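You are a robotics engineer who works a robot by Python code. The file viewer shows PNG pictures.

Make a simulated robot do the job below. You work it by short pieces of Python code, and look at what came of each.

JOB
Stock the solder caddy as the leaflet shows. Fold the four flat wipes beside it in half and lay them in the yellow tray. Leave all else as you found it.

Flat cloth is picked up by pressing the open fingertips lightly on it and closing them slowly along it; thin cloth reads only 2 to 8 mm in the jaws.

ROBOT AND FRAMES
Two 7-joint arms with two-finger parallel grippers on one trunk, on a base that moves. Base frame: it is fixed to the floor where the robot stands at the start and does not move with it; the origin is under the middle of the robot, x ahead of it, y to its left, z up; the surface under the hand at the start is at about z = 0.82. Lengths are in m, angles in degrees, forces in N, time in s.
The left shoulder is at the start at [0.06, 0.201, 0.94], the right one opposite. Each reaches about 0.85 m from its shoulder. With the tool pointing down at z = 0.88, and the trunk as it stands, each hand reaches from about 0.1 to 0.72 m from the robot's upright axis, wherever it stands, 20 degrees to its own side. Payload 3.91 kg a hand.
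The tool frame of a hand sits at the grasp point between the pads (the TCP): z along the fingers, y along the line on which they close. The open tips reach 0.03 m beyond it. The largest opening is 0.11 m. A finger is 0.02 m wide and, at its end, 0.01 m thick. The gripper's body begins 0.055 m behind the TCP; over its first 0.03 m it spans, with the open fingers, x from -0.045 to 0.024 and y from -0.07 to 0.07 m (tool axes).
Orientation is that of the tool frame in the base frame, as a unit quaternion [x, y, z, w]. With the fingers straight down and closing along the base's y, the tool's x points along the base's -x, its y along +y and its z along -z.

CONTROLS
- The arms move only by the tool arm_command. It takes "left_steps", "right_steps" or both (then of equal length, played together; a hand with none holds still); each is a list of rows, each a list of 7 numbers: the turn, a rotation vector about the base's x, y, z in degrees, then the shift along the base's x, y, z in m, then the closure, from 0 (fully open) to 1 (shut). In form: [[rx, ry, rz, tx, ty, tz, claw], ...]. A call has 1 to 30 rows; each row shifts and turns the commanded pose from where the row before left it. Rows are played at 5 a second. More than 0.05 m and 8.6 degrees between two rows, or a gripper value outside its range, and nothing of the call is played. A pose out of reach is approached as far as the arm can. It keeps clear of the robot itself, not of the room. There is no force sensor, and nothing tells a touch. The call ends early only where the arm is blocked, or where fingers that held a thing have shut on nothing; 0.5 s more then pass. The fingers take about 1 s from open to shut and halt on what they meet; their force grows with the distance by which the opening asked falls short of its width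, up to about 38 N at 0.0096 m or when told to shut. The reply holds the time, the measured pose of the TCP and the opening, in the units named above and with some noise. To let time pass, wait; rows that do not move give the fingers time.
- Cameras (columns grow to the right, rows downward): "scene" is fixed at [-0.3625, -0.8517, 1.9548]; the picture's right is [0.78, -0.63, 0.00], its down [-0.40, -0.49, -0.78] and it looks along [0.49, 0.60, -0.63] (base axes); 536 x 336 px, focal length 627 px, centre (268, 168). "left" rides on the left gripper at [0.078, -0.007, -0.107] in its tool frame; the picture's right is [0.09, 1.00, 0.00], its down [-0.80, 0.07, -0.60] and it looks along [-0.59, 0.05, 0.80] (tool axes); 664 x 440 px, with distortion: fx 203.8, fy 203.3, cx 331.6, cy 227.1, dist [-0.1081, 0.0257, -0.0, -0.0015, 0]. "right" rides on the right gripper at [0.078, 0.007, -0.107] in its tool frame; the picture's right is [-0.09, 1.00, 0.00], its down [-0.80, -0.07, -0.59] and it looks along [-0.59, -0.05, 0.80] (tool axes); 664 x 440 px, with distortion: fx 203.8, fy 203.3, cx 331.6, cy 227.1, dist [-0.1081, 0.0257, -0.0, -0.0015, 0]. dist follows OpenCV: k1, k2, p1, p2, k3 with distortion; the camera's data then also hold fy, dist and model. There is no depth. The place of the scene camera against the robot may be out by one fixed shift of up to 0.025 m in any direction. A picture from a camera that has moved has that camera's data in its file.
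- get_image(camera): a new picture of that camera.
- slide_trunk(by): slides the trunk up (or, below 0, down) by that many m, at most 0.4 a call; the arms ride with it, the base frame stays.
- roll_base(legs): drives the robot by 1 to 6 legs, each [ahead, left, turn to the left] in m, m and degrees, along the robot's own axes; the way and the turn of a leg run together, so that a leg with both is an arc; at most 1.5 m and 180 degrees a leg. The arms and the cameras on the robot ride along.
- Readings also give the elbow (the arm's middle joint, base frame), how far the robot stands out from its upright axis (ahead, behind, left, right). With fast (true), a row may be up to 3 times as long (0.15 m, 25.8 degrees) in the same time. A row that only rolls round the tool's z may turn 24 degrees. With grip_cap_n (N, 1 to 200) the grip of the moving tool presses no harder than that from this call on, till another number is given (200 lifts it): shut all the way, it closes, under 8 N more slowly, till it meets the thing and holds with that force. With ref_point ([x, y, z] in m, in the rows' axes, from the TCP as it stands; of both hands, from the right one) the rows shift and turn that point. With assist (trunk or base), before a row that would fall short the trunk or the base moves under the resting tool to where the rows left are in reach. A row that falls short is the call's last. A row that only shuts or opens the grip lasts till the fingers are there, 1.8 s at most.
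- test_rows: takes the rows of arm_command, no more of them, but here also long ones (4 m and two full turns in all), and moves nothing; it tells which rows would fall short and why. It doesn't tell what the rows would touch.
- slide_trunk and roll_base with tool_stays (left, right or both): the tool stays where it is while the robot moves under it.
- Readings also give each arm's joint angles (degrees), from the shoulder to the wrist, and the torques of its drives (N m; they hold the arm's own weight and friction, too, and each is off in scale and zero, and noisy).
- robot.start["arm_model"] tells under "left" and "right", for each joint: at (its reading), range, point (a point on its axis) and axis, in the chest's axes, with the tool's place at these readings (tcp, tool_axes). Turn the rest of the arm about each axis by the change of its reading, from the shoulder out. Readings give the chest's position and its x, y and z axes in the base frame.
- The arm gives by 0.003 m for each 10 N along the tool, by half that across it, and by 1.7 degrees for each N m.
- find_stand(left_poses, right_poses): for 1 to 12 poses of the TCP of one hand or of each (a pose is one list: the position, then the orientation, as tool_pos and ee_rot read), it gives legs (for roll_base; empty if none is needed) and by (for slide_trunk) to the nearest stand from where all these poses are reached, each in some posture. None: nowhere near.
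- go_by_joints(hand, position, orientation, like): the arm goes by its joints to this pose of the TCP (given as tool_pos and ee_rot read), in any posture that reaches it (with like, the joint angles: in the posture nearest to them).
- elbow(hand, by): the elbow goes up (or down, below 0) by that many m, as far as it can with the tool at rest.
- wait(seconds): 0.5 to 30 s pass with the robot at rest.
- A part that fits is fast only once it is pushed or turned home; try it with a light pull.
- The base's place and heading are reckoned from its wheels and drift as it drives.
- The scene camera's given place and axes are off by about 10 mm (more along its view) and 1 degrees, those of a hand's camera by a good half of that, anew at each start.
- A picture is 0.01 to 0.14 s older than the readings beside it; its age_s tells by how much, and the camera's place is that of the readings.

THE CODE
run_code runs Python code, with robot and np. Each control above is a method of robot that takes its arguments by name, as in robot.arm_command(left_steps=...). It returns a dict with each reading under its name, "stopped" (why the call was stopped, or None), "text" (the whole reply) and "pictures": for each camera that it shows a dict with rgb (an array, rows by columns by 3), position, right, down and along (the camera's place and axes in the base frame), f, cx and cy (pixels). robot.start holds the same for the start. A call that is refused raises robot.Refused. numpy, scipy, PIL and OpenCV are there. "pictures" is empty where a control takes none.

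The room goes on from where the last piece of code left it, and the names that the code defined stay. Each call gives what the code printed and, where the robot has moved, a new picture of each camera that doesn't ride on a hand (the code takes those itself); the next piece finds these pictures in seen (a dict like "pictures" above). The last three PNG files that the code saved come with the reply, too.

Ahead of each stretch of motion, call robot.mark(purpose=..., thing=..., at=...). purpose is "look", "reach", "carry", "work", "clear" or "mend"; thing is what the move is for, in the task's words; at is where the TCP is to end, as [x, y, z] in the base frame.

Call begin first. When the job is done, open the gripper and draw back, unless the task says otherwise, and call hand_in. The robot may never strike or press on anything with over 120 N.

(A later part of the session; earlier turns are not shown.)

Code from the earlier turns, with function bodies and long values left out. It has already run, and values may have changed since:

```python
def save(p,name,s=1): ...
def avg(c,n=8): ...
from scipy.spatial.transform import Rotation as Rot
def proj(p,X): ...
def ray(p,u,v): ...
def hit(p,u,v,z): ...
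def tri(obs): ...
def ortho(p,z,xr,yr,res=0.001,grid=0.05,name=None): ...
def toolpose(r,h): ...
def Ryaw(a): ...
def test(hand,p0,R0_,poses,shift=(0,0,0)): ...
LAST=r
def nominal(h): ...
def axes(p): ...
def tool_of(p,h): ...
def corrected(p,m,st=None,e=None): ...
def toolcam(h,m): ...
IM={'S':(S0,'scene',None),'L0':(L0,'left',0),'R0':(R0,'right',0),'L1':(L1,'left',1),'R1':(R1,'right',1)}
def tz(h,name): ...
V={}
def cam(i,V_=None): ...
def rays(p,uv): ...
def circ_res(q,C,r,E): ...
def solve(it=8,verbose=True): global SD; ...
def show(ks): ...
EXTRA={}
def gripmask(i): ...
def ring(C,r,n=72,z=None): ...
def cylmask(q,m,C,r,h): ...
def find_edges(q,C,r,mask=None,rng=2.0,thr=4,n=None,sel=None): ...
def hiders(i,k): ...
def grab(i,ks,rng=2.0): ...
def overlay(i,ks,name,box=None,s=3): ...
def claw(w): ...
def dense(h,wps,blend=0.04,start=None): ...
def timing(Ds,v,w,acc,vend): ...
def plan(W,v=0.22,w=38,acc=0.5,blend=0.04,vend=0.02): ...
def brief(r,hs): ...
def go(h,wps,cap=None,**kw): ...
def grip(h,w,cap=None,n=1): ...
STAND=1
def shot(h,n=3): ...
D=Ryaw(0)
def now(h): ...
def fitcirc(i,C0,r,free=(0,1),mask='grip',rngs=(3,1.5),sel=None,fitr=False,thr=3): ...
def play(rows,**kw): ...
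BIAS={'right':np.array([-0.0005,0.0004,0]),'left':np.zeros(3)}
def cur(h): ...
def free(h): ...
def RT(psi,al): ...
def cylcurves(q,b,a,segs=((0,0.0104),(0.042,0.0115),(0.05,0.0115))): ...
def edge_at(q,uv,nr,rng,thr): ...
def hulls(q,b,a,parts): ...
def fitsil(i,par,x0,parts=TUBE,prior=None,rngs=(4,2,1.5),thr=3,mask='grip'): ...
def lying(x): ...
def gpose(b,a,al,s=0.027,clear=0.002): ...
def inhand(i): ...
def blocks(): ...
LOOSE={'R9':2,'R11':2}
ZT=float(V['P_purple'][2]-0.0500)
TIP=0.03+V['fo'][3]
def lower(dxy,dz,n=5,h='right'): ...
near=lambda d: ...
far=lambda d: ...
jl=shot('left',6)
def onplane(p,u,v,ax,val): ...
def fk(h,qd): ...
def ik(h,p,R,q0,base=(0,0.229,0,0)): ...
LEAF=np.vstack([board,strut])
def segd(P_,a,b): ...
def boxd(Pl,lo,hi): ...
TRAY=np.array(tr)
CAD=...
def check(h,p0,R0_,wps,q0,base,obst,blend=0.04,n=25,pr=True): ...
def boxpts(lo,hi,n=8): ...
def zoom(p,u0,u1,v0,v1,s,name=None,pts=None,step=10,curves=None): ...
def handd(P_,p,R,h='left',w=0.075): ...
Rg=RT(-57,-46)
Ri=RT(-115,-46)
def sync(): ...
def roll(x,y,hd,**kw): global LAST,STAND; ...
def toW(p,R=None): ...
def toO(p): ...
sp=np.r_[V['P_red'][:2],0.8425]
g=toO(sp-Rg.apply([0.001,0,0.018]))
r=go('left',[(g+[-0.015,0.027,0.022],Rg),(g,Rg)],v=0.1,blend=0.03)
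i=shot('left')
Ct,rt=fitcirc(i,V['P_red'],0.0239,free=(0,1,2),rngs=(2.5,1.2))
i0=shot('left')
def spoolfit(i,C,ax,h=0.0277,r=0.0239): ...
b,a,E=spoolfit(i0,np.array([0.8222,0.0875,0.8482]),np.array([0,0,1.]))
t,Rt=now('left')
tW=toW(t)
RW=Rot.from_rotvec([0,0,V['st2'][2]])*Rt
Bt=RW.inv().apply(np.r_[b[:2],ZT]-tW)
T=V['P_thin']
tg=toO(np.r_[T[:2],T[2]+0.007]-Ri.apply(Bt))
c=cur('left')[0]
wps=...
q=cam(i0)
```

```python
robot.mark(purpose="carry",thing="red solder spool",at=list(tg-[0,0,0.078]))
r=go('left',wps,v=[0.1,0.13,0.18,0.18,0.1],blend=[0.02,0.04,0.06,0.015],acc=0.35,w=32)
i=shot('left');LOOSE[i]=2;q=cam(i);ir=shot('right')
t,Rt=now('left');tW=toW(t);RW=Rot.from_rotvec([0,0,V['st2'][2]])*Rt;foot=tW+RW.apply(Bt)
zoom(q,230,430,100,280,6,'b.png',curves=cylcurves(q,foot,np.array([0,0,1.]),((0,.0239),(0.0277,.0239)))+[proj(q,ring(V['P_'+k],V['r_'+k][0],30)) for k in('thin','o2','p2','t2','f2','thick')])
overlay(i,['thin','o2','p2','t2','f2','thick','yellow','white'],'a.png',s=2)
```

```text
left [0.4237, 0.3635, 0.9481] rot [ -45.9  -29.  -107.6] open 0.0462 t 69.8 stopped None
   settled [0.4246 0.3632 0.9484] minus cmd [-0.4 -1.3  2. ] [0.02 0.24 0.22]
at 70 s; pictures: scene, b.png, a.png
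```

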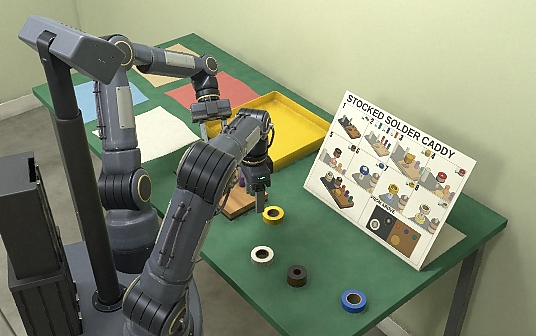

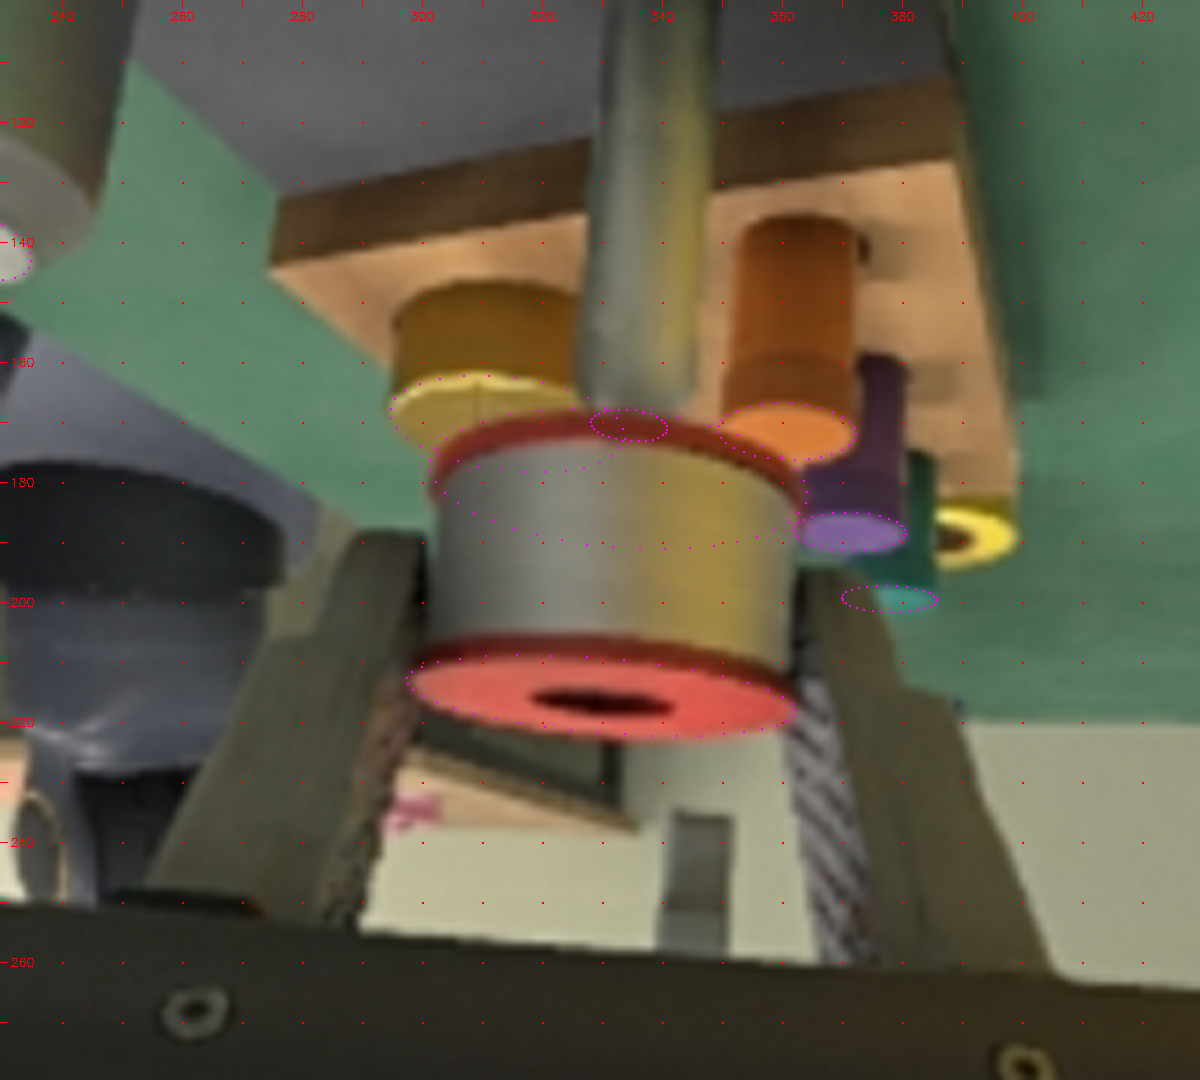

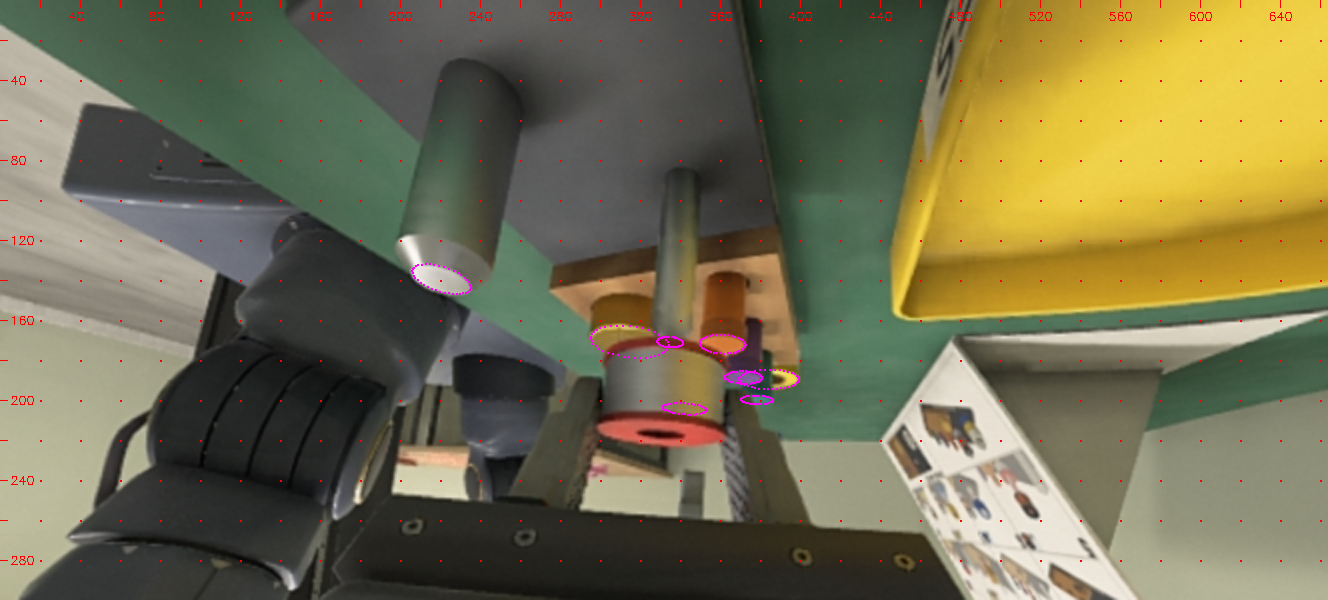

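```python
EXTRA[i]=[(foot+[0,0,0.0277],0.024,0.028)]
grab(i,['thick','o2','p2','f2']);solve(3);show(['e_'+i,'thin'])
q0_=cam(i0);M0=np.array([q0_['right'],q0_['down'],q0_['along']]);bc=M0@(b-q0_['position']);ac=M0@a
q=cam(i);M=np.array([q['right'],q['down'],q['along']]);foot=q['position']+M.T@bc;ax=M.T@ac;print('carried over',foot,ax)
b2,a2,E=spoolfit(i,foot+ax*0.0277,ax);print('refit',b2,a2)
m=gripmask(i);cylmask(q,m,foot+[0,0,0.0277],0.024,0.028)
x,E=fitsil(i,lambda y:(np.array([y[0],y[1],0.8325]),np.array([0,0,1.])),V['P_thin'][:2],[((0,0.0075),(0.068,0.0075))],prior=np.array([.002,.002]),mask=m,rngs=(2,1.2));print('post',x,V['P_thin'])
zoom(q,280,390,70,230,7,'b.png',curves=cylcurves(q,np.r_[x,0.8325],np.array([0,0,1.]),((0,.0075),(0.068,.0075))),pts=E);
```

```text
big residuals [('teal#R2', 0.6), ('flux#R6', 0.6), ('flux#R9', 0.8), ('black#R10', 0.8), ('flux#R10', 0.9), ('thick#R15', 0.8), ('f2#R23', 0.5)]
left [ 2.3  2.7 -6.4] [ 0.36 -0.46 -0.65] sd [0.1 0.6 0.5] [0.07 0.05 0.04]
right [ 3.9 -1.1  1.7] [-0.6  -0.24  0.24] sd [0.2 0.6 0.5] [0.06 0.04 0.04]
scene [ -2.6   9.  -11. ] [ 1.29 -0.18  0.84] sd [5.8 5.6 5. ] [0.19 0.19 0.18]
e_L27 [-0.0001 -0.0001 -0.0005  0.0004  0.0007  0.0006] [0.6 0.5 0.5 1.5 1.8 1.7] []
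thin [0.4208 0.3555 0.9059] [0.5 0.2 0.6] [0.0049]
carried over [0.41934859 0.35393578 0.91358921] [6.31417037e-03 7.08783483e-05 9.99980063e-01]
  sil n 92 rms 0.21
refit [0.41951001 0.35376133 0.91366952] [0.01023427 0.00552241 0.99993238]
  sil n 105 rms 0.51
post [0.42140902 0.35681498] [0.42076208 0.35545165 0.9058605 ]
at 70 s; pictures: b.png
```

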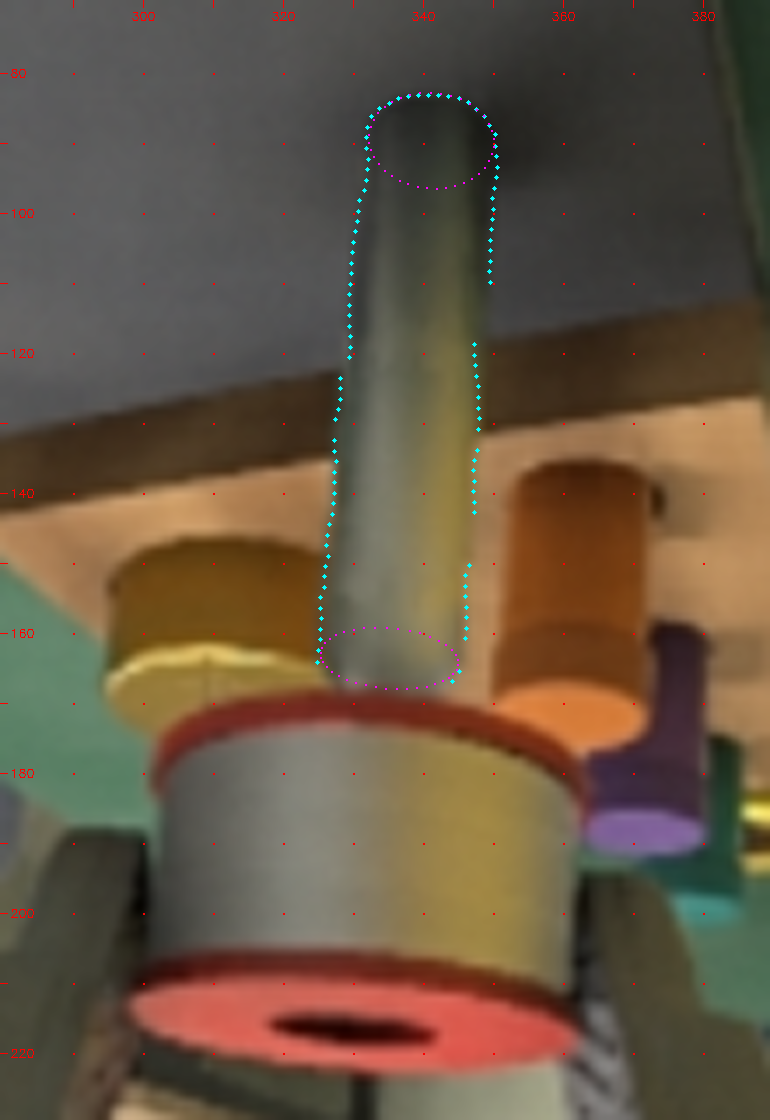

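```python
free('left')
dxy=np.array([0.4210,0.3558])-np.array([0.4194,0.3539])
short=lower(dxy,-0.026,n=5,h='left')
j=shot('left');zoom(cam(j),230,430,100,280,5,'a.png')
if abs(short)<0.002:
    short=lower([0,0],-0.0535,n=6,h='left')
    j=shot('left');zoom(cam(j),230,430,100,280,5,'b.png')
```

```text
left [0.4254, 0.3649, 0.9215] rot [ -45.9  -29.  -107.6] open 0.0462 t 71.3 stopped None
   settled [0.4263 0.3648 0.9219] minus cmd [-0.4 -1.6  1.5] [0.03 0.23 0.21]
moved [  1.7   1.5 -26.5] asked [  1.6   1.9 -26. ] [-1.84, -12.35, 1.73, -5.26, 0.9, 0.58, -0.02]
left [0.4259, 0.3647, 0.868] rot [ -45.9  -29.  -107.6] open 0.0462 t 72.8 stopped None
   settled [0.4268 0.3645 0.8683] minus cmd [ 0.1 -1.9  1.4] [-0.    0.25  0.25]
moved [  0.5  -0.2 -53.6] asked [  0.    0.  -53.5] [-2.54, -13.39, 1.94, -4.51, 0.74, 0.6, 0.0]
at 73 s; pictures: scene, a.png, b.png
```

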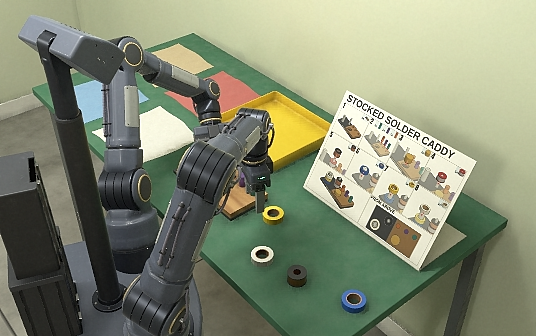

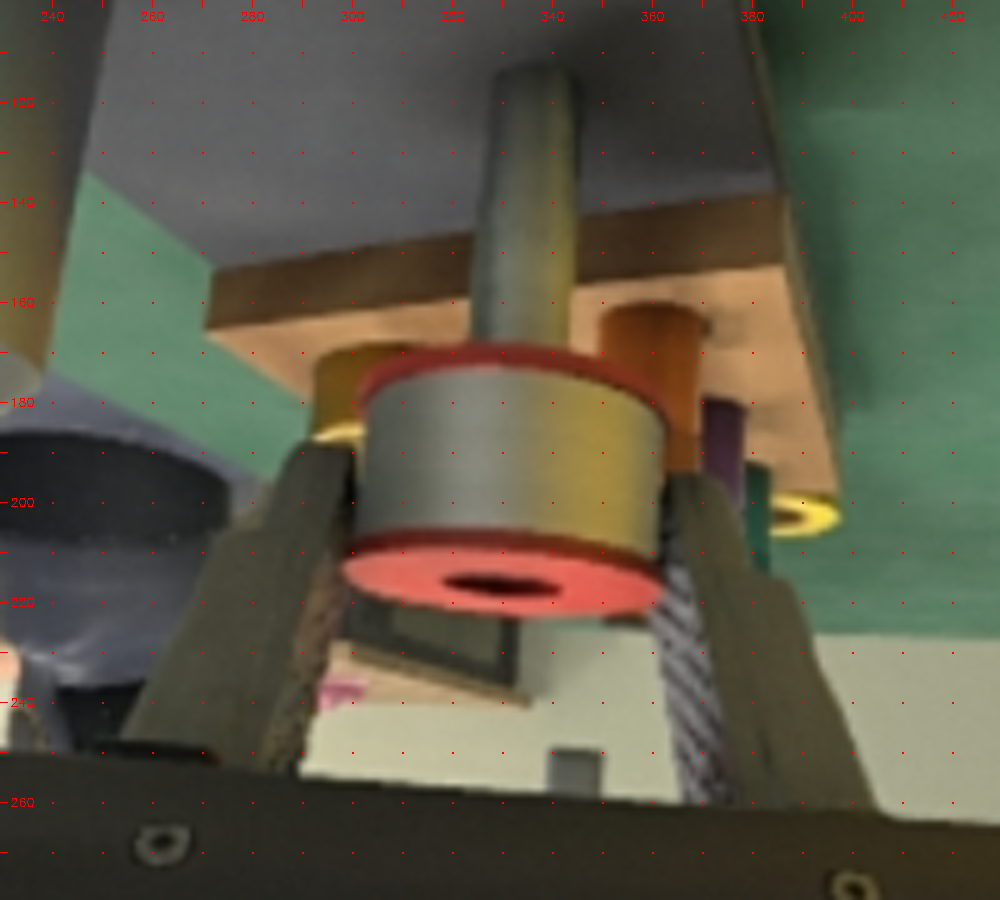

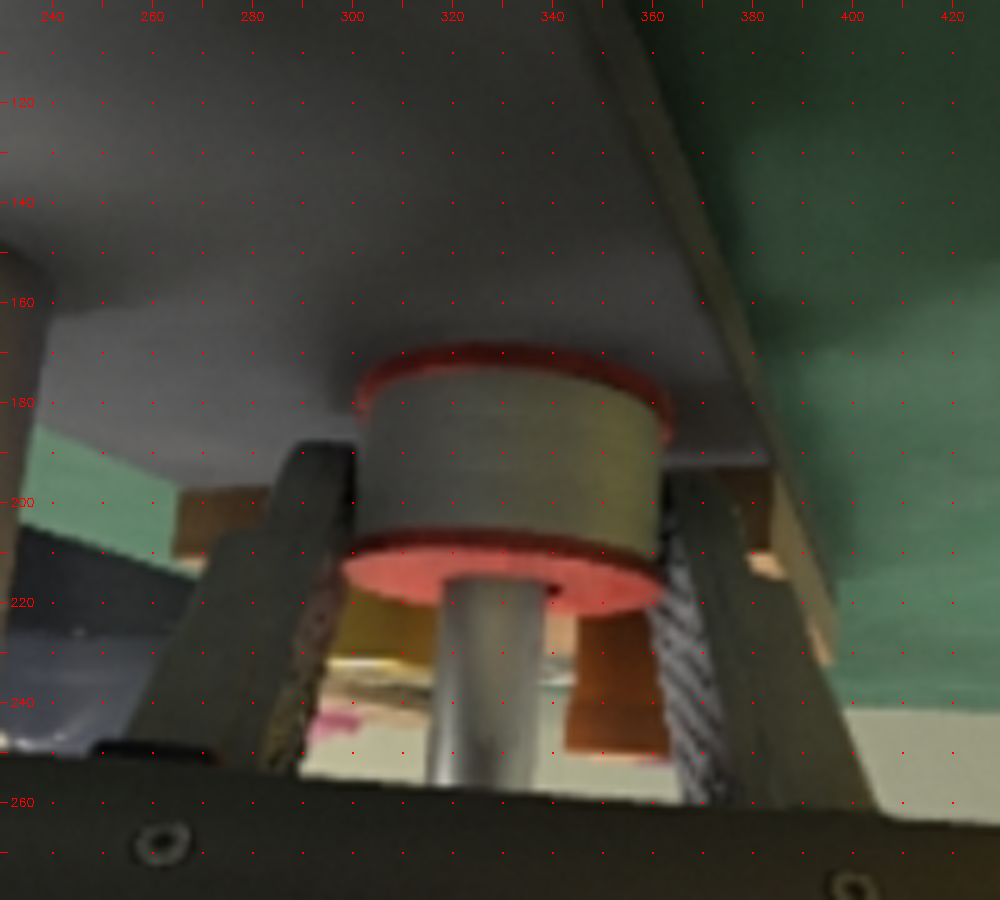

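```python
robot.mark(purpose="clear",thing="red solder spool",at=[0.44,0.37,1.0])
grip('left',0.058)
cl_=cur('left')[0];back=-Ri.apply([0,0,1])
P_=V['P_black'].copy();Rb=RT(-20,0);g=toO(np.r_[P_[:2],P_[2]-0.016]-Rb.apply([0.001,0,TIP]));cr=cur('right')[0]
WL=[(cl_+back*0.04+[0,0,0.012],Ri,0.058),(cl_+[0.02,0.04,0.11],RT(-112,-18),0.05),([0.445,0.39,1.0],RT(-110,0),0.045)]
WR=[(cr+0.3*(g-cr)*[1,1,0],Rb,0.07),([g[0],g[1],0.94],Rb,0.07),(g,Rb,0.07)]
check('left',cl_,Ri,WL,LAST['left_joint angles'],(-0.007,0.172,-20,0),dict(tray=TRAY,cad=CAD))
robot.mark(purpose="reach",thing="black spool",at=list(g))
play(plan({'left':WL,'right':WR},v=[0.1,0.2,0.16],blend=0.03))
i=shot('right');C,_=fitcirc(i,P_,0.0239);print(C-toW(now('right')[0]));fitcirc(i,P_,0.0087,fitr=True)
overlay(i,['black','white','blue'],'b.png',s=2)
il=shot('left');save(IM[il][0],'a.png',2)
```

```text
left [0.4254, 0.3651, 0.8683] rot [ -45.8  -29.7 -107.6] open 0.0581 t 73.6 stopped None
   settled [0.4265 0.365  0.8686] minus cmd [-0.2 -1.4  1.6] [-0.32 -0.11  0.24]
{('tray', 'body'): (0.03, 0.0), ('tray', 'cam'): (0.014, 0.0), ('tray', 'fing'): (0.025, 0.0), ('cad', 'body'): (0.01, 0.0), ('cad', 'fing'): (0.007, 0.88)} [  44.   -2.   31.   99.  -19.   80. -100.]
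left [0.4451, 0.3897, 0.9997] rot [   0.4   -0.4 -110.2] open 0.0439 t 76.7 stopped None
right [0.323, -0.0978, 0.8598] rot [  0.1  -0.1 -19.9] open 0.0696 t 76.7 stopped None
   settled [0.446  0.3894 0.9998] minus cmd [ 0.6 -1.9  1.8] [-0.1  -0.46 -0.12]
   settled [ 0.3243 -0.0978  0.8586] minus cmd [ 0.9 -0.3 -1.2] [ 0.01 -0.01 -0.  ]
  fit [ 0.3255 -0.096   0.8467] 0.0239 n 71 rms 0.29
[-0.00010291  0.00096545 -0.01188143]
  fit [ 0.3257 -0.0961  0.8467] 0.0093 n 68 rms 0.29
at 77 s; pictures: scene, b.png, a.png
```

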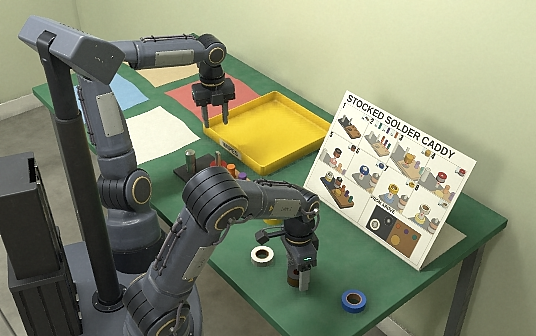

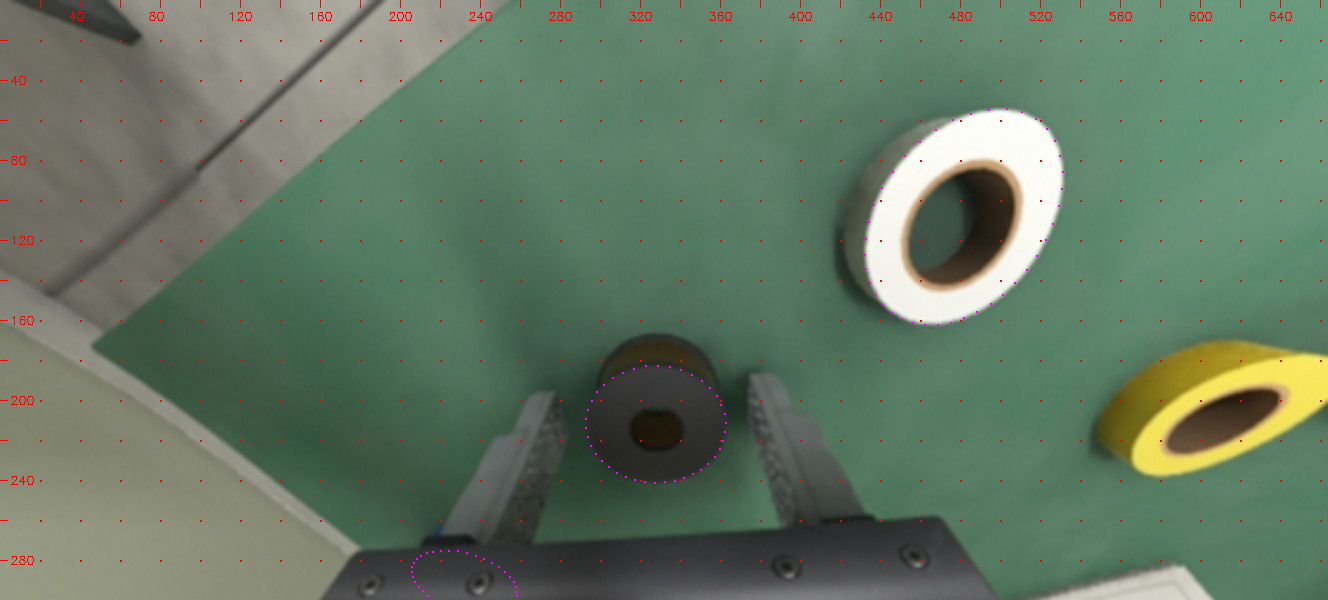

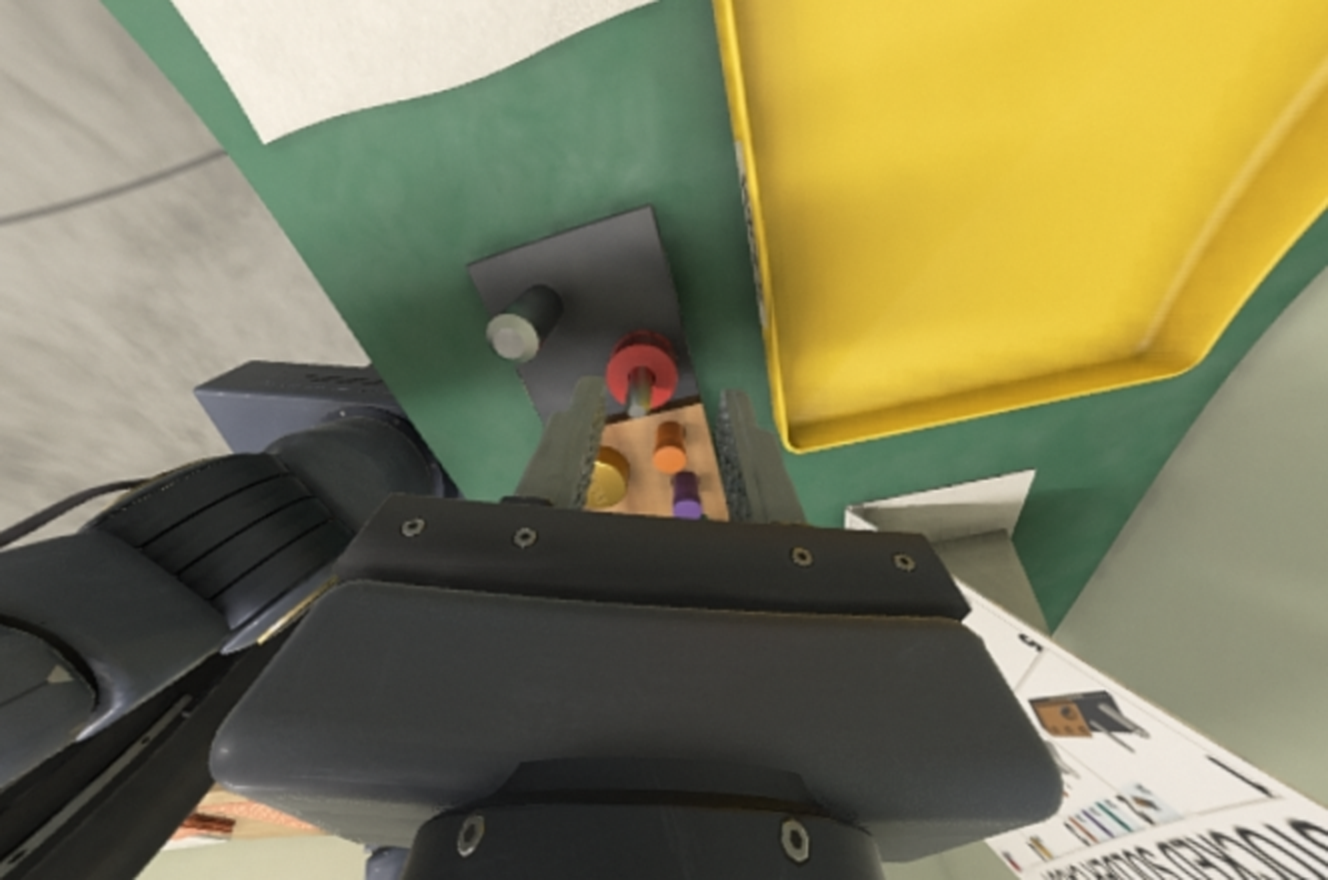

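```python
free('right');d=Rb.apply([0,0.0008,0])
play({'right':np.array([[0,0,0,d[0],d[1],0,1]])},grip_cap_n=25)
i0=shot('right');t,Rt=now('right');C0,_=fitcirc(i0,P_,0.0239,thr=2);RW=Rot.from_rotvec([0,0,V['st2'][2]])*Rt;Ot=RW.inv().apply(C0-toW(t));print('top in tool',Ot)
T=V['P_thin'];robot.mark(purpose="carry",thing="black spool",at=[T[0],T[1],0.90])
c=cur('right')[0];go('right',[([c[0],c[1],0.965],Rb)],v=0.18)
r=roll(-0.004,0.35,0)
il=shot('left');ir=shot('right')
overlay(il,['thick','thin','o2','p2','t2','f2'],'a.png',box=(0,664,0,400),s=2);overlay(ir,['yellow','white','o2','p2','t2','f2','thick','thin'],'b.png',s=2)
```

```text
right [0.3235, -0.0973, 0.8598] rot [  0.    0.1 -19.9] open 0.0469 t 78.5 stopped None
   settled [ 0.3249 -0.0975  0.8587] minus cmd [ 1.2 -0.8 -1.1] [ 0.02  0.19 -0.01]
  fit [ 0.3256 -0.0966  0.8467] 0.0239 n 46 rms 0.34
top in tool [ 0.00048485 -0.000174    0.01193624]
right [0.3227, -0.0971, 0.9661] rot [  0.    0.3 -19.9] open 0.0469 t 79.9 stopped None
   settled [ 0.3239 -0.0971  0.9649] minus cmd [ 0.2 -0.4 -1.3] [0.01 0.33 0.01]
leg [-0.02898208  0.17277005] 19.9
time: 81.8
left_tool_pos: [0.3404, 0.7094, 0.9997]
left_ee_rot: [0.706, 0.708, 0.0, 0.002]
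left_opening: 0.0439
left_joint angles: [42.7, -3.1, 29.6, 98.8, -18.1, 79.5, -100.6]
left_joint torques: [-1.63, -8.77, 1.59, -6.79, -0.04, 0.07, 0.0]
left_elbow: [0.037, 0.652, 1.261]
right_tool_pos: [0.3958, 0.2109, 0.9654]
right_ee_rot: [-0.003, 1.0, 0.001, 0.001]
right_opening: 0.0469
right_joint angles: [-20.8, 14.6, 1.6, 100.3, -19.7, 73.7, 29.2]
right_joint torques: [-3.25, -10.66, 0.96, -5.43, -0.05, 0.14, 0.07]
right_elbow: [0.133, 0.062, 1.258]
trunk travel left (down, up): [-0.384, 0.206]
robot x, y, heading: [-0.0109, 0.343, 0.7]
stands out: [0.45, 0.29, 0.46, 0.36]
chest position: [-0.0068, 0.3468, 0.9398]
chest axes: [[1.0, 0.0056, -0.0012], [-0.0056, 1.0, -0.0006], [0.0012, 0.0006, 1.0]]
at 82 s; pictures: scene, a.png, b.png
```

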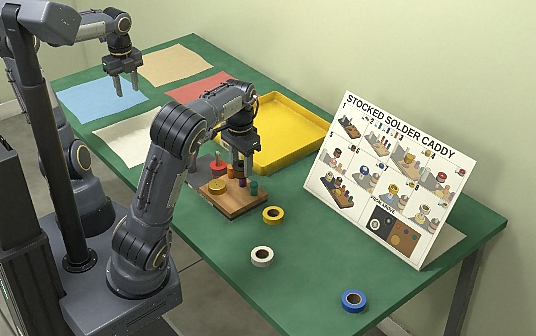

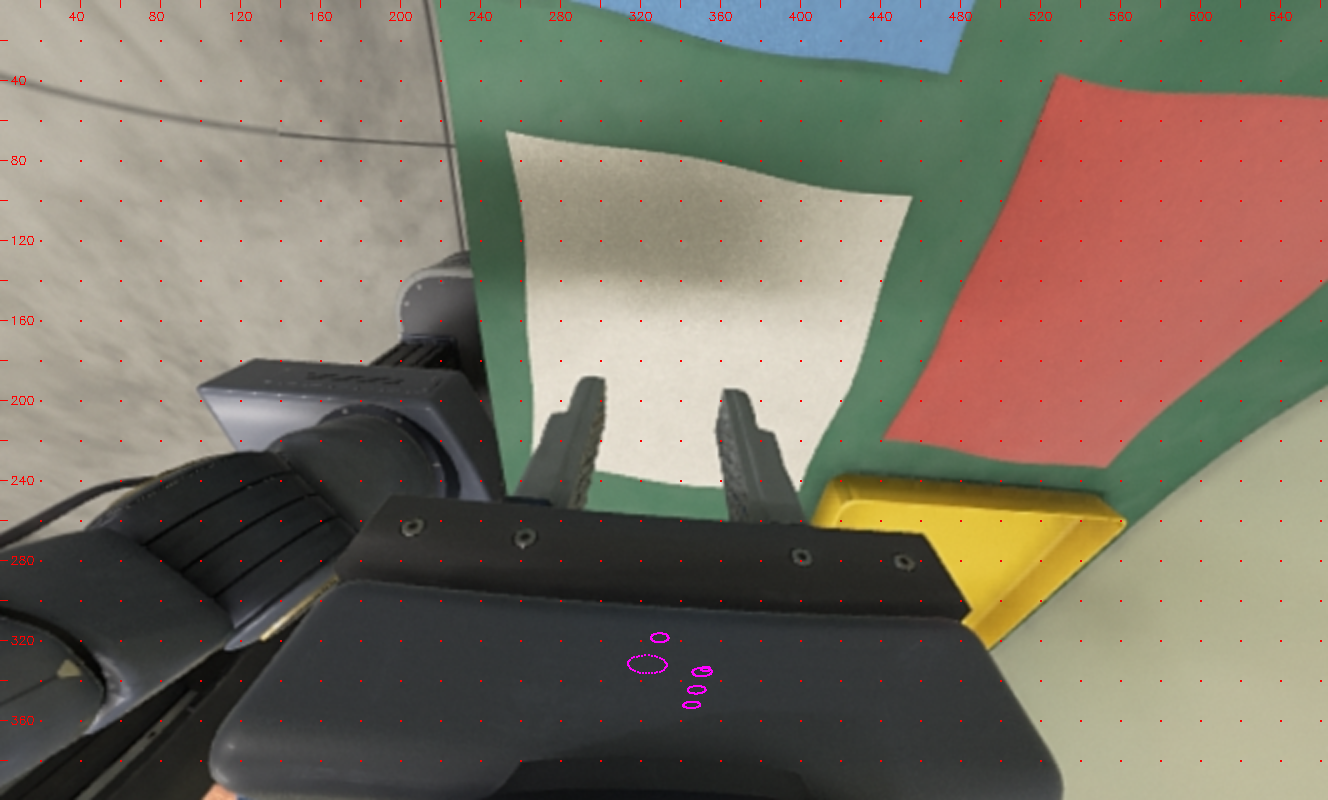

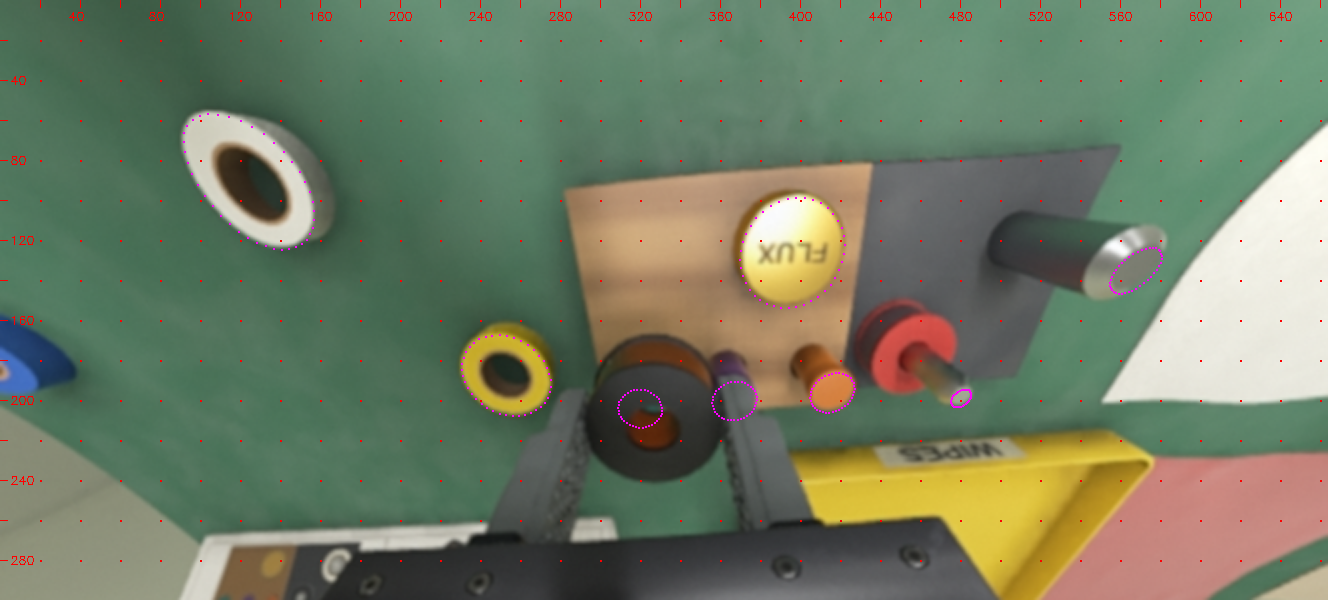

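```python
t,Rt=now('right');EXTRA[ir]=[(toW(t)+Rt.apply(Ot),0.024,0.026)]
for rng in(3,1.5):
    grab(ir,['thick','thin','o2','f2','white','yellow'],rng);solve(2,False)
show(['st3','thin','thick'])
def RWn(h): return Rot.from_rotvec([0,0,V['st%d'%STAND][2]])*now(h)[1]
T=V['P_thin'];tg=toO(np.r_[T[:2],T[2]+0.007+0.026]-D.apply(Ot))
c=cur('right')[0];go('right',[([tg[0],tg[1],0.968],D),(tg,D)],v=0.18,blend=0.015)
i=shot('right');t=toW(now('right')[0]);top=t+RWn('right').apply(Ot)
EXTRA[i]=[(top,0.024,0.026)];grab(i,['thick','o2','p2','f2']);solve(2,False)
C,_=fitcirc(i,top,0.0239,thr=2);Ch,_=fitcirc(i,top,0.0091,thr=2,mask=None);Cf,_=fitcirc(i,top-[0,0,0.026],0.0239,sel=near,thr=2);print('pred',top,'post',V['P_thin'])
q=cam(i);zoom(q,240,420,120,280,6,'a.png',curves=[proj(q,ring(C,0.0239,60)),proj(q,ring(Cf,0.0239,60)),proj(q,ring(V['P_thin'],0.0049,20)),proj(q,ring(V['P_thin'],0.0075,20,0.86))]);
```

```text
st3 [ 0.0011 -0.0001 -0.0003] [0.6 0.7 1.2] []
thin [0.4208 0.3555 0.9059] [0.5 0.2 0.6] [0.0049]
thick [0.3654 0.4132 0.904 ] [0.5 0.2 0.6] [0.0086]
right [0.4193, 0.3561, 0.9526] rot [-0.1  0.  -0.1] open 0.0469 t 84.0 stopped None
   settled [0.4205 0.3561 0.9514] minus cmd [ 1.9  0.2 -0.6] [-0.13  0.03 -0.12]
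  fit [0.421  0.3557 0.9394] 0.0239 n 41 rms 0.51
  fit [0.4215 0.3557 0.9394] 0.0091 n 68 rms 0.41
  fit [0.4205 0.356  0.9134] 0.0239 n 16 rms 0.22
pred [0.42126393 0.35568644 0.93944453] post [0.42078193 0.35547295 0.90585585]
at 84 s; pictures: scene, a.png
```

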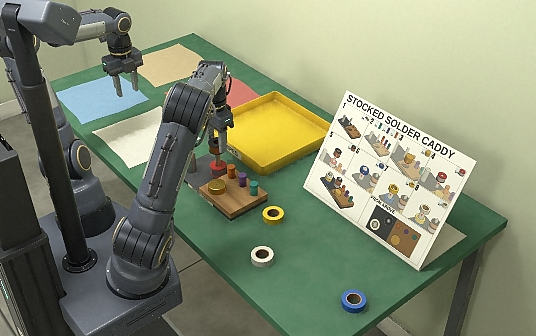

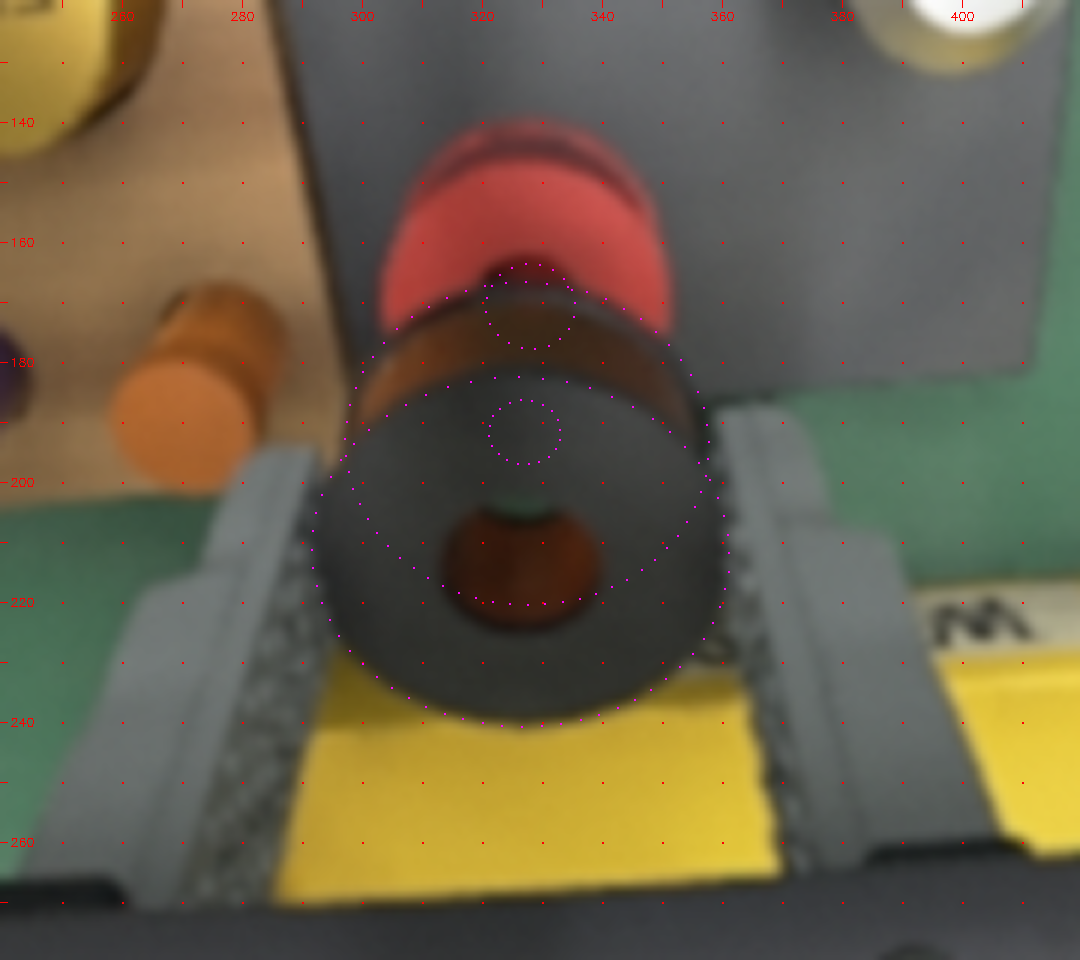

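```python
free('right')
short=lower([0,-0.0003],-0.0522,n=7)
j=shot('right');zoom(cam(j),220,450,120,280,5,'a.png')
def topick(name,thing,depth,w0,w1,R=D,ztr=0.95):
    global P_
    P_=V['P_'+name].copy();c=cur('right')[0];g=toO(np.r_[P_[:2],P_[2]-depth]-R.apply([0.001,0,TIP]))+[0,0.0008,0]
    robot.mark(purpose="reach",thing=thing,at=list(g))
    go('right',[([c[0],c[1],ztr+0.015],None,w0),([g[0],g[1],ztr-0.01],R,w1),(g,R)],blend=[0.025,0.04],v=0.24)
    i=shot('right');C,_=fitcirc(i,P_,V['r_'+name][0]);print('off',C-toW(now('right')[0]));overlay(i,[name],'b.png',s=2);return i,C
if abs(short)<0.002:
    robot.mark(purpose="clear",thing="black spool",at=[0.42,0.355,0.965])
    grip('right',0.055)
    i,C=topick('blue','blue tape',0.012,0.055,0.078)
    fitcirc(i,P_,0.015,fitr=True)
```

```text
right [0.4192, 0.3564, 0.9003] rot [-0.1  0.  -0.1] open 0.0469 t 85.9 stopped None
   settled [0.4206 0.3564 0.8992] minus cmd [ 2.   0.8 -0.6] [-0.14  0.03 -0.11]
moved [  0.1   0.3 -52.2] asked [  0.   -0.3 -52.2] [-3.67, -16.07, 1.03, -5.38, -0.02, 0.07, 0.01]
right [0.4198, 0.3563, 0.9006] rot [-0.1  0.   0. ] open 0.0548 t 86.6 stopped None
   settled [0.4212 0.3563 0.8993] minus cmd [ 2.6  0.8 -0.5] [-0.17  0.08 -0.11]
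right [0.3748, -0.2348, 0.8548] rot [ 0.1 -0.3  0.1] open 0.0769 t 91.0 stopped None
   settled [ 0.3763 -0.2348  0.8537] minus cmd [1.6 0.2 0.3] [ 0.01 -0.27  0.07]
  fit [ 0.3762 -0.2353  0.8369] 0.0282 n 70 rms 0.22
off [-0.00098073 -0.00038118 -0.01677052]
  fit [ 0.3764 -0.2352  0.8369] 0.0157 n 72 rms 0.11
at 91 s; pictures: scene, a.png, b.png
```

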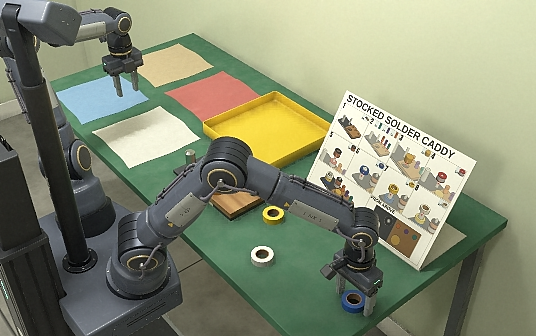

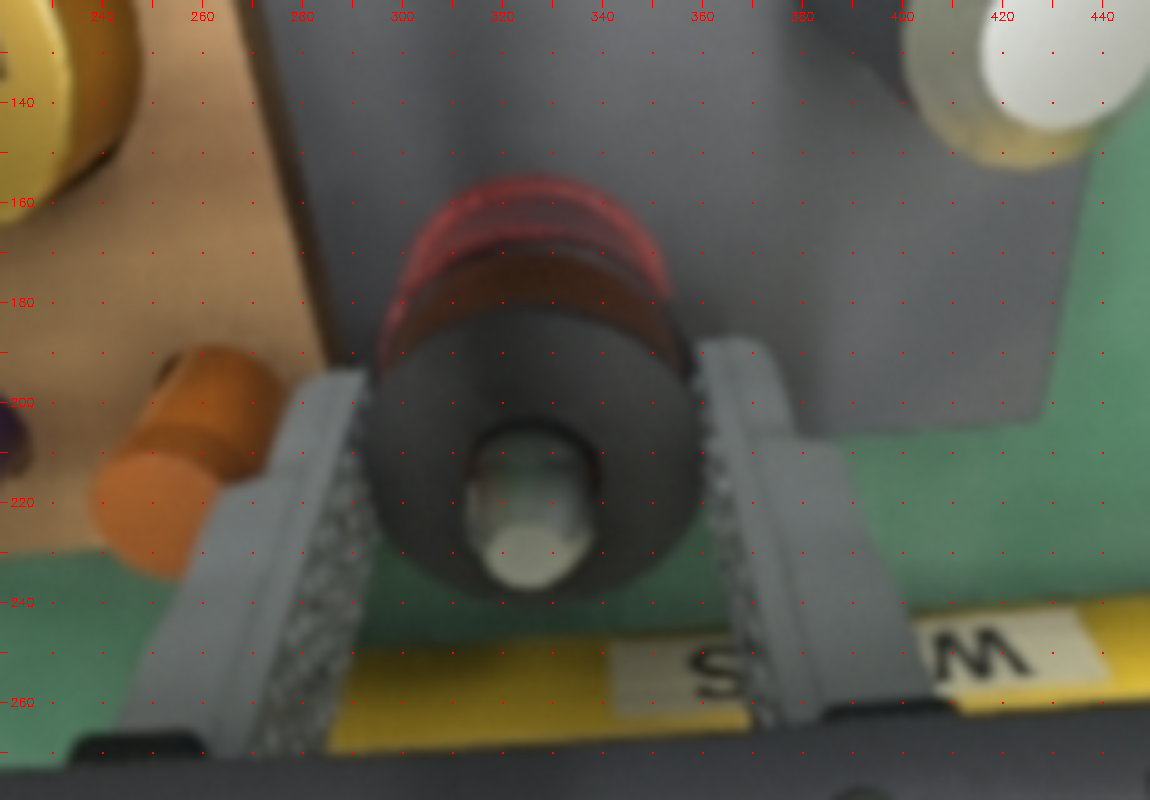

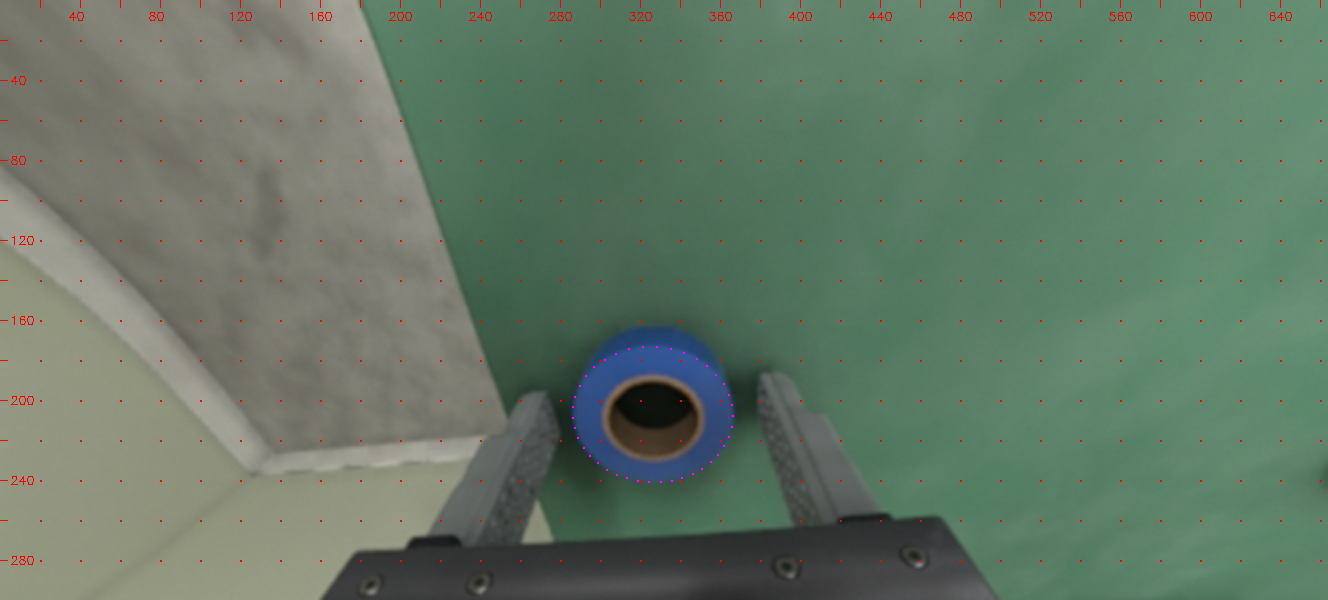

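```python
TH=0.0165
def tape_carry(name,thing,C,level):
    global Ot
    free('right');dy=float(C[1]-toW(now('right')[0])[1])
    play({'right':np.array([[0,0,0,0,dy if abs(dy)>0.0006 else 0,0,1]])},grip_cap_n=25)
    i0=shot('right');t=toW(now('right')[0]);C0,_=fitcirc(i0,C,0.0157,thr=2,mask=None);Ot=RWn('right').inv().apply(C0-t);print('top in tool',Ot)
    T=V['P_thick'];tg=toO(np.r_[T[:2],T[2]+0.007+TH]-D.apply(Ot));BIAS['right']=np.array([0.0018,0.0004,-0.0005])
    robot.mark(purpose="carry",thing=thing,at=[tg[0],tg[1],0.8325+(level+1)*TH+Ot[2]])
    c=cur('right')[0]
    r=go('right',[([c[0],c[1],0.945],D),([tg[0],tg[1],0.963],D),(tg,D)],blend=[0.04,0.02],v=0.22)
    if r['stopped']: return None
    i=shot('right');t=toW(now('right')[0]);top=t+RWn('right').apply(Ot)
    EXTRA[i]=[(top,0.0285,TH),(np.array([0.4208,0.3555,0.887]),0.024,0.055)];grab(i,['thick','f2','o2','thin']);solve(2,False)
    Ch,_=fitcirc(i,top,0.0157,thr=2,mask=None);Co,_=fitcirc(i,top,0.0282,thr=2);print('pred',top,'post',V['P_thick'])
    q=cam(i);zoom(q,240,420,120,280,6,'a.png',curves=[proj(q,ring(Ch,0.0157,40)),proj(q,ring(Co,0.0282,60)),proj(q,ring(V['P_thick'],0.0087,30))])
    return (Ch+Co)/2
top=tape_carry('blue','blue tape',C,0)
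```

```text
right [0.3751, -0.2349, 0.8541] rot [0.2 0.  0.1] open 0.0548 t 92.6 stopped None
   settled [ 0.3766 -0.2349  0.8529] minus cmd [ 1.9  0.1 -0.6] [0.16 0.02 0.06]
  fit [ 0.3756 -0.2352  0.8369] 0.0157 n 72 rms 0.13
top in tool [ 0.00182358 -0.00027092  0.01594748]
right [0.3643, 0.4134, 0.9448] rot [ 0.2 -0.1  0.1] open 0.0548 t 97.4 stopped None
   settled [0.3658 0.4134 0.9437] minus cmd [ 1.5  0.2 -0.3] [0.12 0.01 0.05]
  fit [0.3649 0.4128 0.9277] 0.0157 n 67 rms 0.2
  fit [0.3649 0.4126 0.9277] 0.0282 n 46 rms 0.31
pred [0.36511256 0.41306033 0.92771843] post [0.36543912 0.4132312  0.90406899]
at 97 s; pictures: scene, a.png
```

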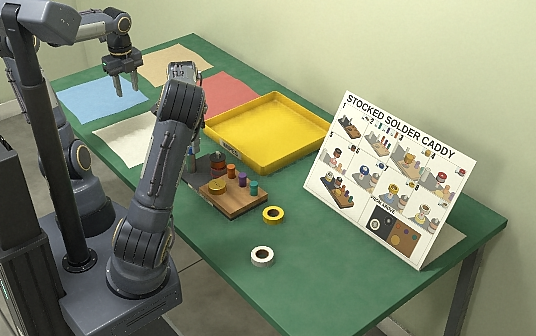

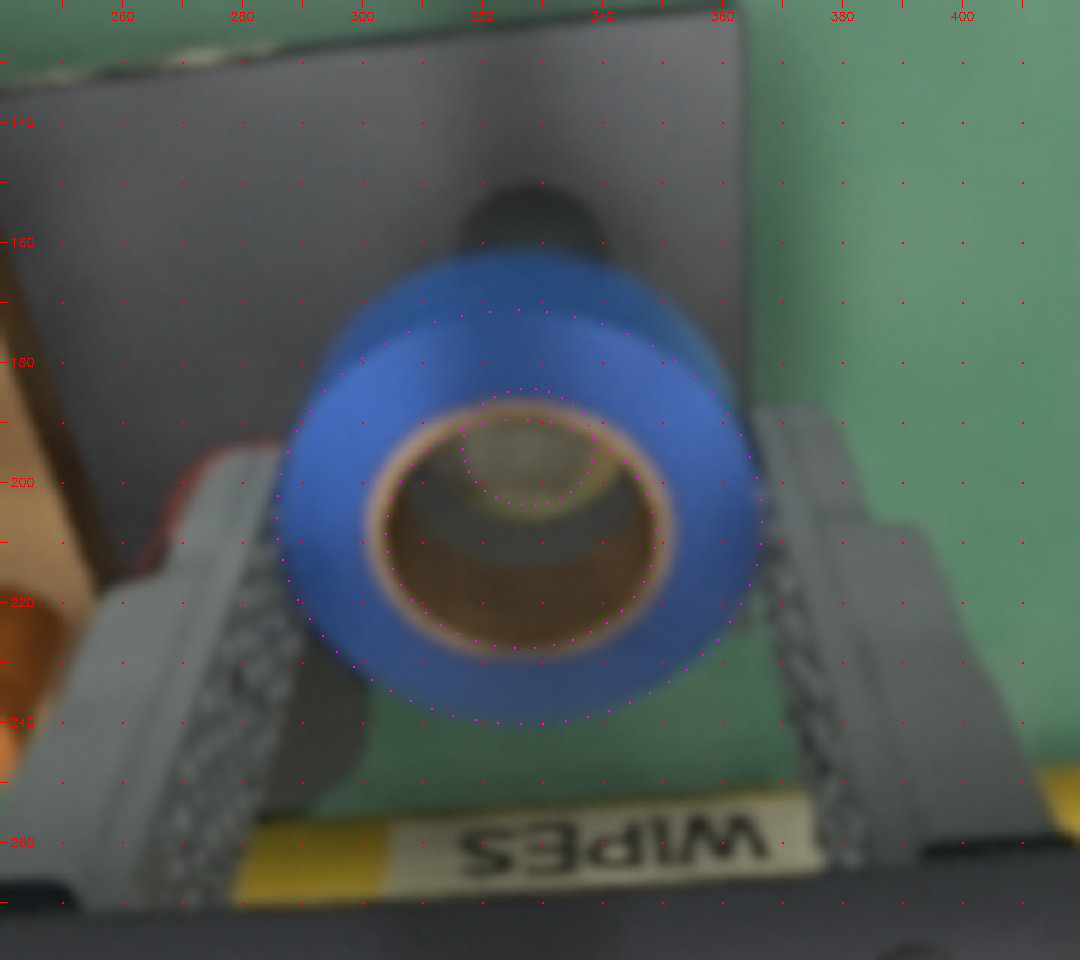

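```python
def tape_place(top,thing,level):
    free('right');dxy=V['P_thick'][:2]-top[:2]
    short=lower(dxy*0.8,(0.8325+(level+1)*TH+0.0006)-top[2],n=8-level)
    j=shot('right');zoom(cam(j),220,450,120,280,5,'c.png')
    if abs(short)>0.002: return False
    robot.mark(purpose="clear",thing=thing,at=[0.365,0.413,0.965]);grip('right',0.066);return True
if tape_place(top,'blue tape',0):
    BIAS['right']=np.array([0.0016,0,-0.0005])
    i,C=topick('yellow','yellow tape',0.012,0.066,0.072)
    if np.linalg.norm((C-toW(now('right')[0]))[:2])<0.004:
        top=tape_carry('yellow','yellow tape',C,1)
```

```text
right [0.3646, 0.4135, 0.8665] rot [0.1 0.  0.1] open 0.0548 t 99.3 stopped None
   settled [0.3659 0.4134 0.8654] minus cmd [ 1.2 -0.1 -0.5] [0.06 0.01 0.02]
moved [  0.1   0.1 -78.3] asked [  0.4   0.4 -78.1] [-4.02, -16.75, 0.93, -4.58, -0.07, 0.03, 0.09]
right [0.3648, 0.4136, 0.867] rot [0.1 0.  0.1] open 0.0657 t 100.1 stopped None
   settled [0.3661 0.4136 0.8658] minus cmd [ 1.4 -0.  -0. ] [0.01 0.05 0.03]
right [0.4225, 0.1119, 0.855] rot [-0.2  0.   0.2] open 0.0729 t 103.3 stopped None
   settled [0.4239 0.1118 0.8537] minus cmd [ 1.2 -0.6 -0.2] [-0.2   0.07  0.09]
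  fit [0.4243 0.1113 0.8375] 0.0283 n 72 rms 0.19
off [-0.00055378 -0.00025388 -0.01620467]
right [0.4231, 0.112, 0.855] rot [ 0.  -0.1  0.1] open 0.0548 t 104.9 stopped None
   settled [0.4245 0.112  0.8539] minus cmd [ 1.8 -0.4  0. ] [ 0.   -0.    0.08]
  fit [0.4255 0.1115 0.8375] 0.0157 n 72 rms 0.34
top in tool [ 4.54746512e-05 -2.44451832e-04  1.63811188e-02]
right [0.3626, 0.4126, 0.9454] rot [0.1 0.  0.1] open 0.0548 t 108.0 stopped None
   settled [0.3639 0.4126 0.9442] minus cmd [ 1.3 -0.7 -0.3] [0.05 0.08 0.04]
  fit [0.3654 0.4119 0.9278] 0.0157 n 58 rms 0.47
  fit [0.3649 0.4118 0.9278] 0.0282 n 45 rms 0.29
pred [0.36495071 0.41219172 0.92780488] post [0.36543863 0.41325113 0.90411809]
at 108 s; pictures: scene, c.png, b.png, a.png
```

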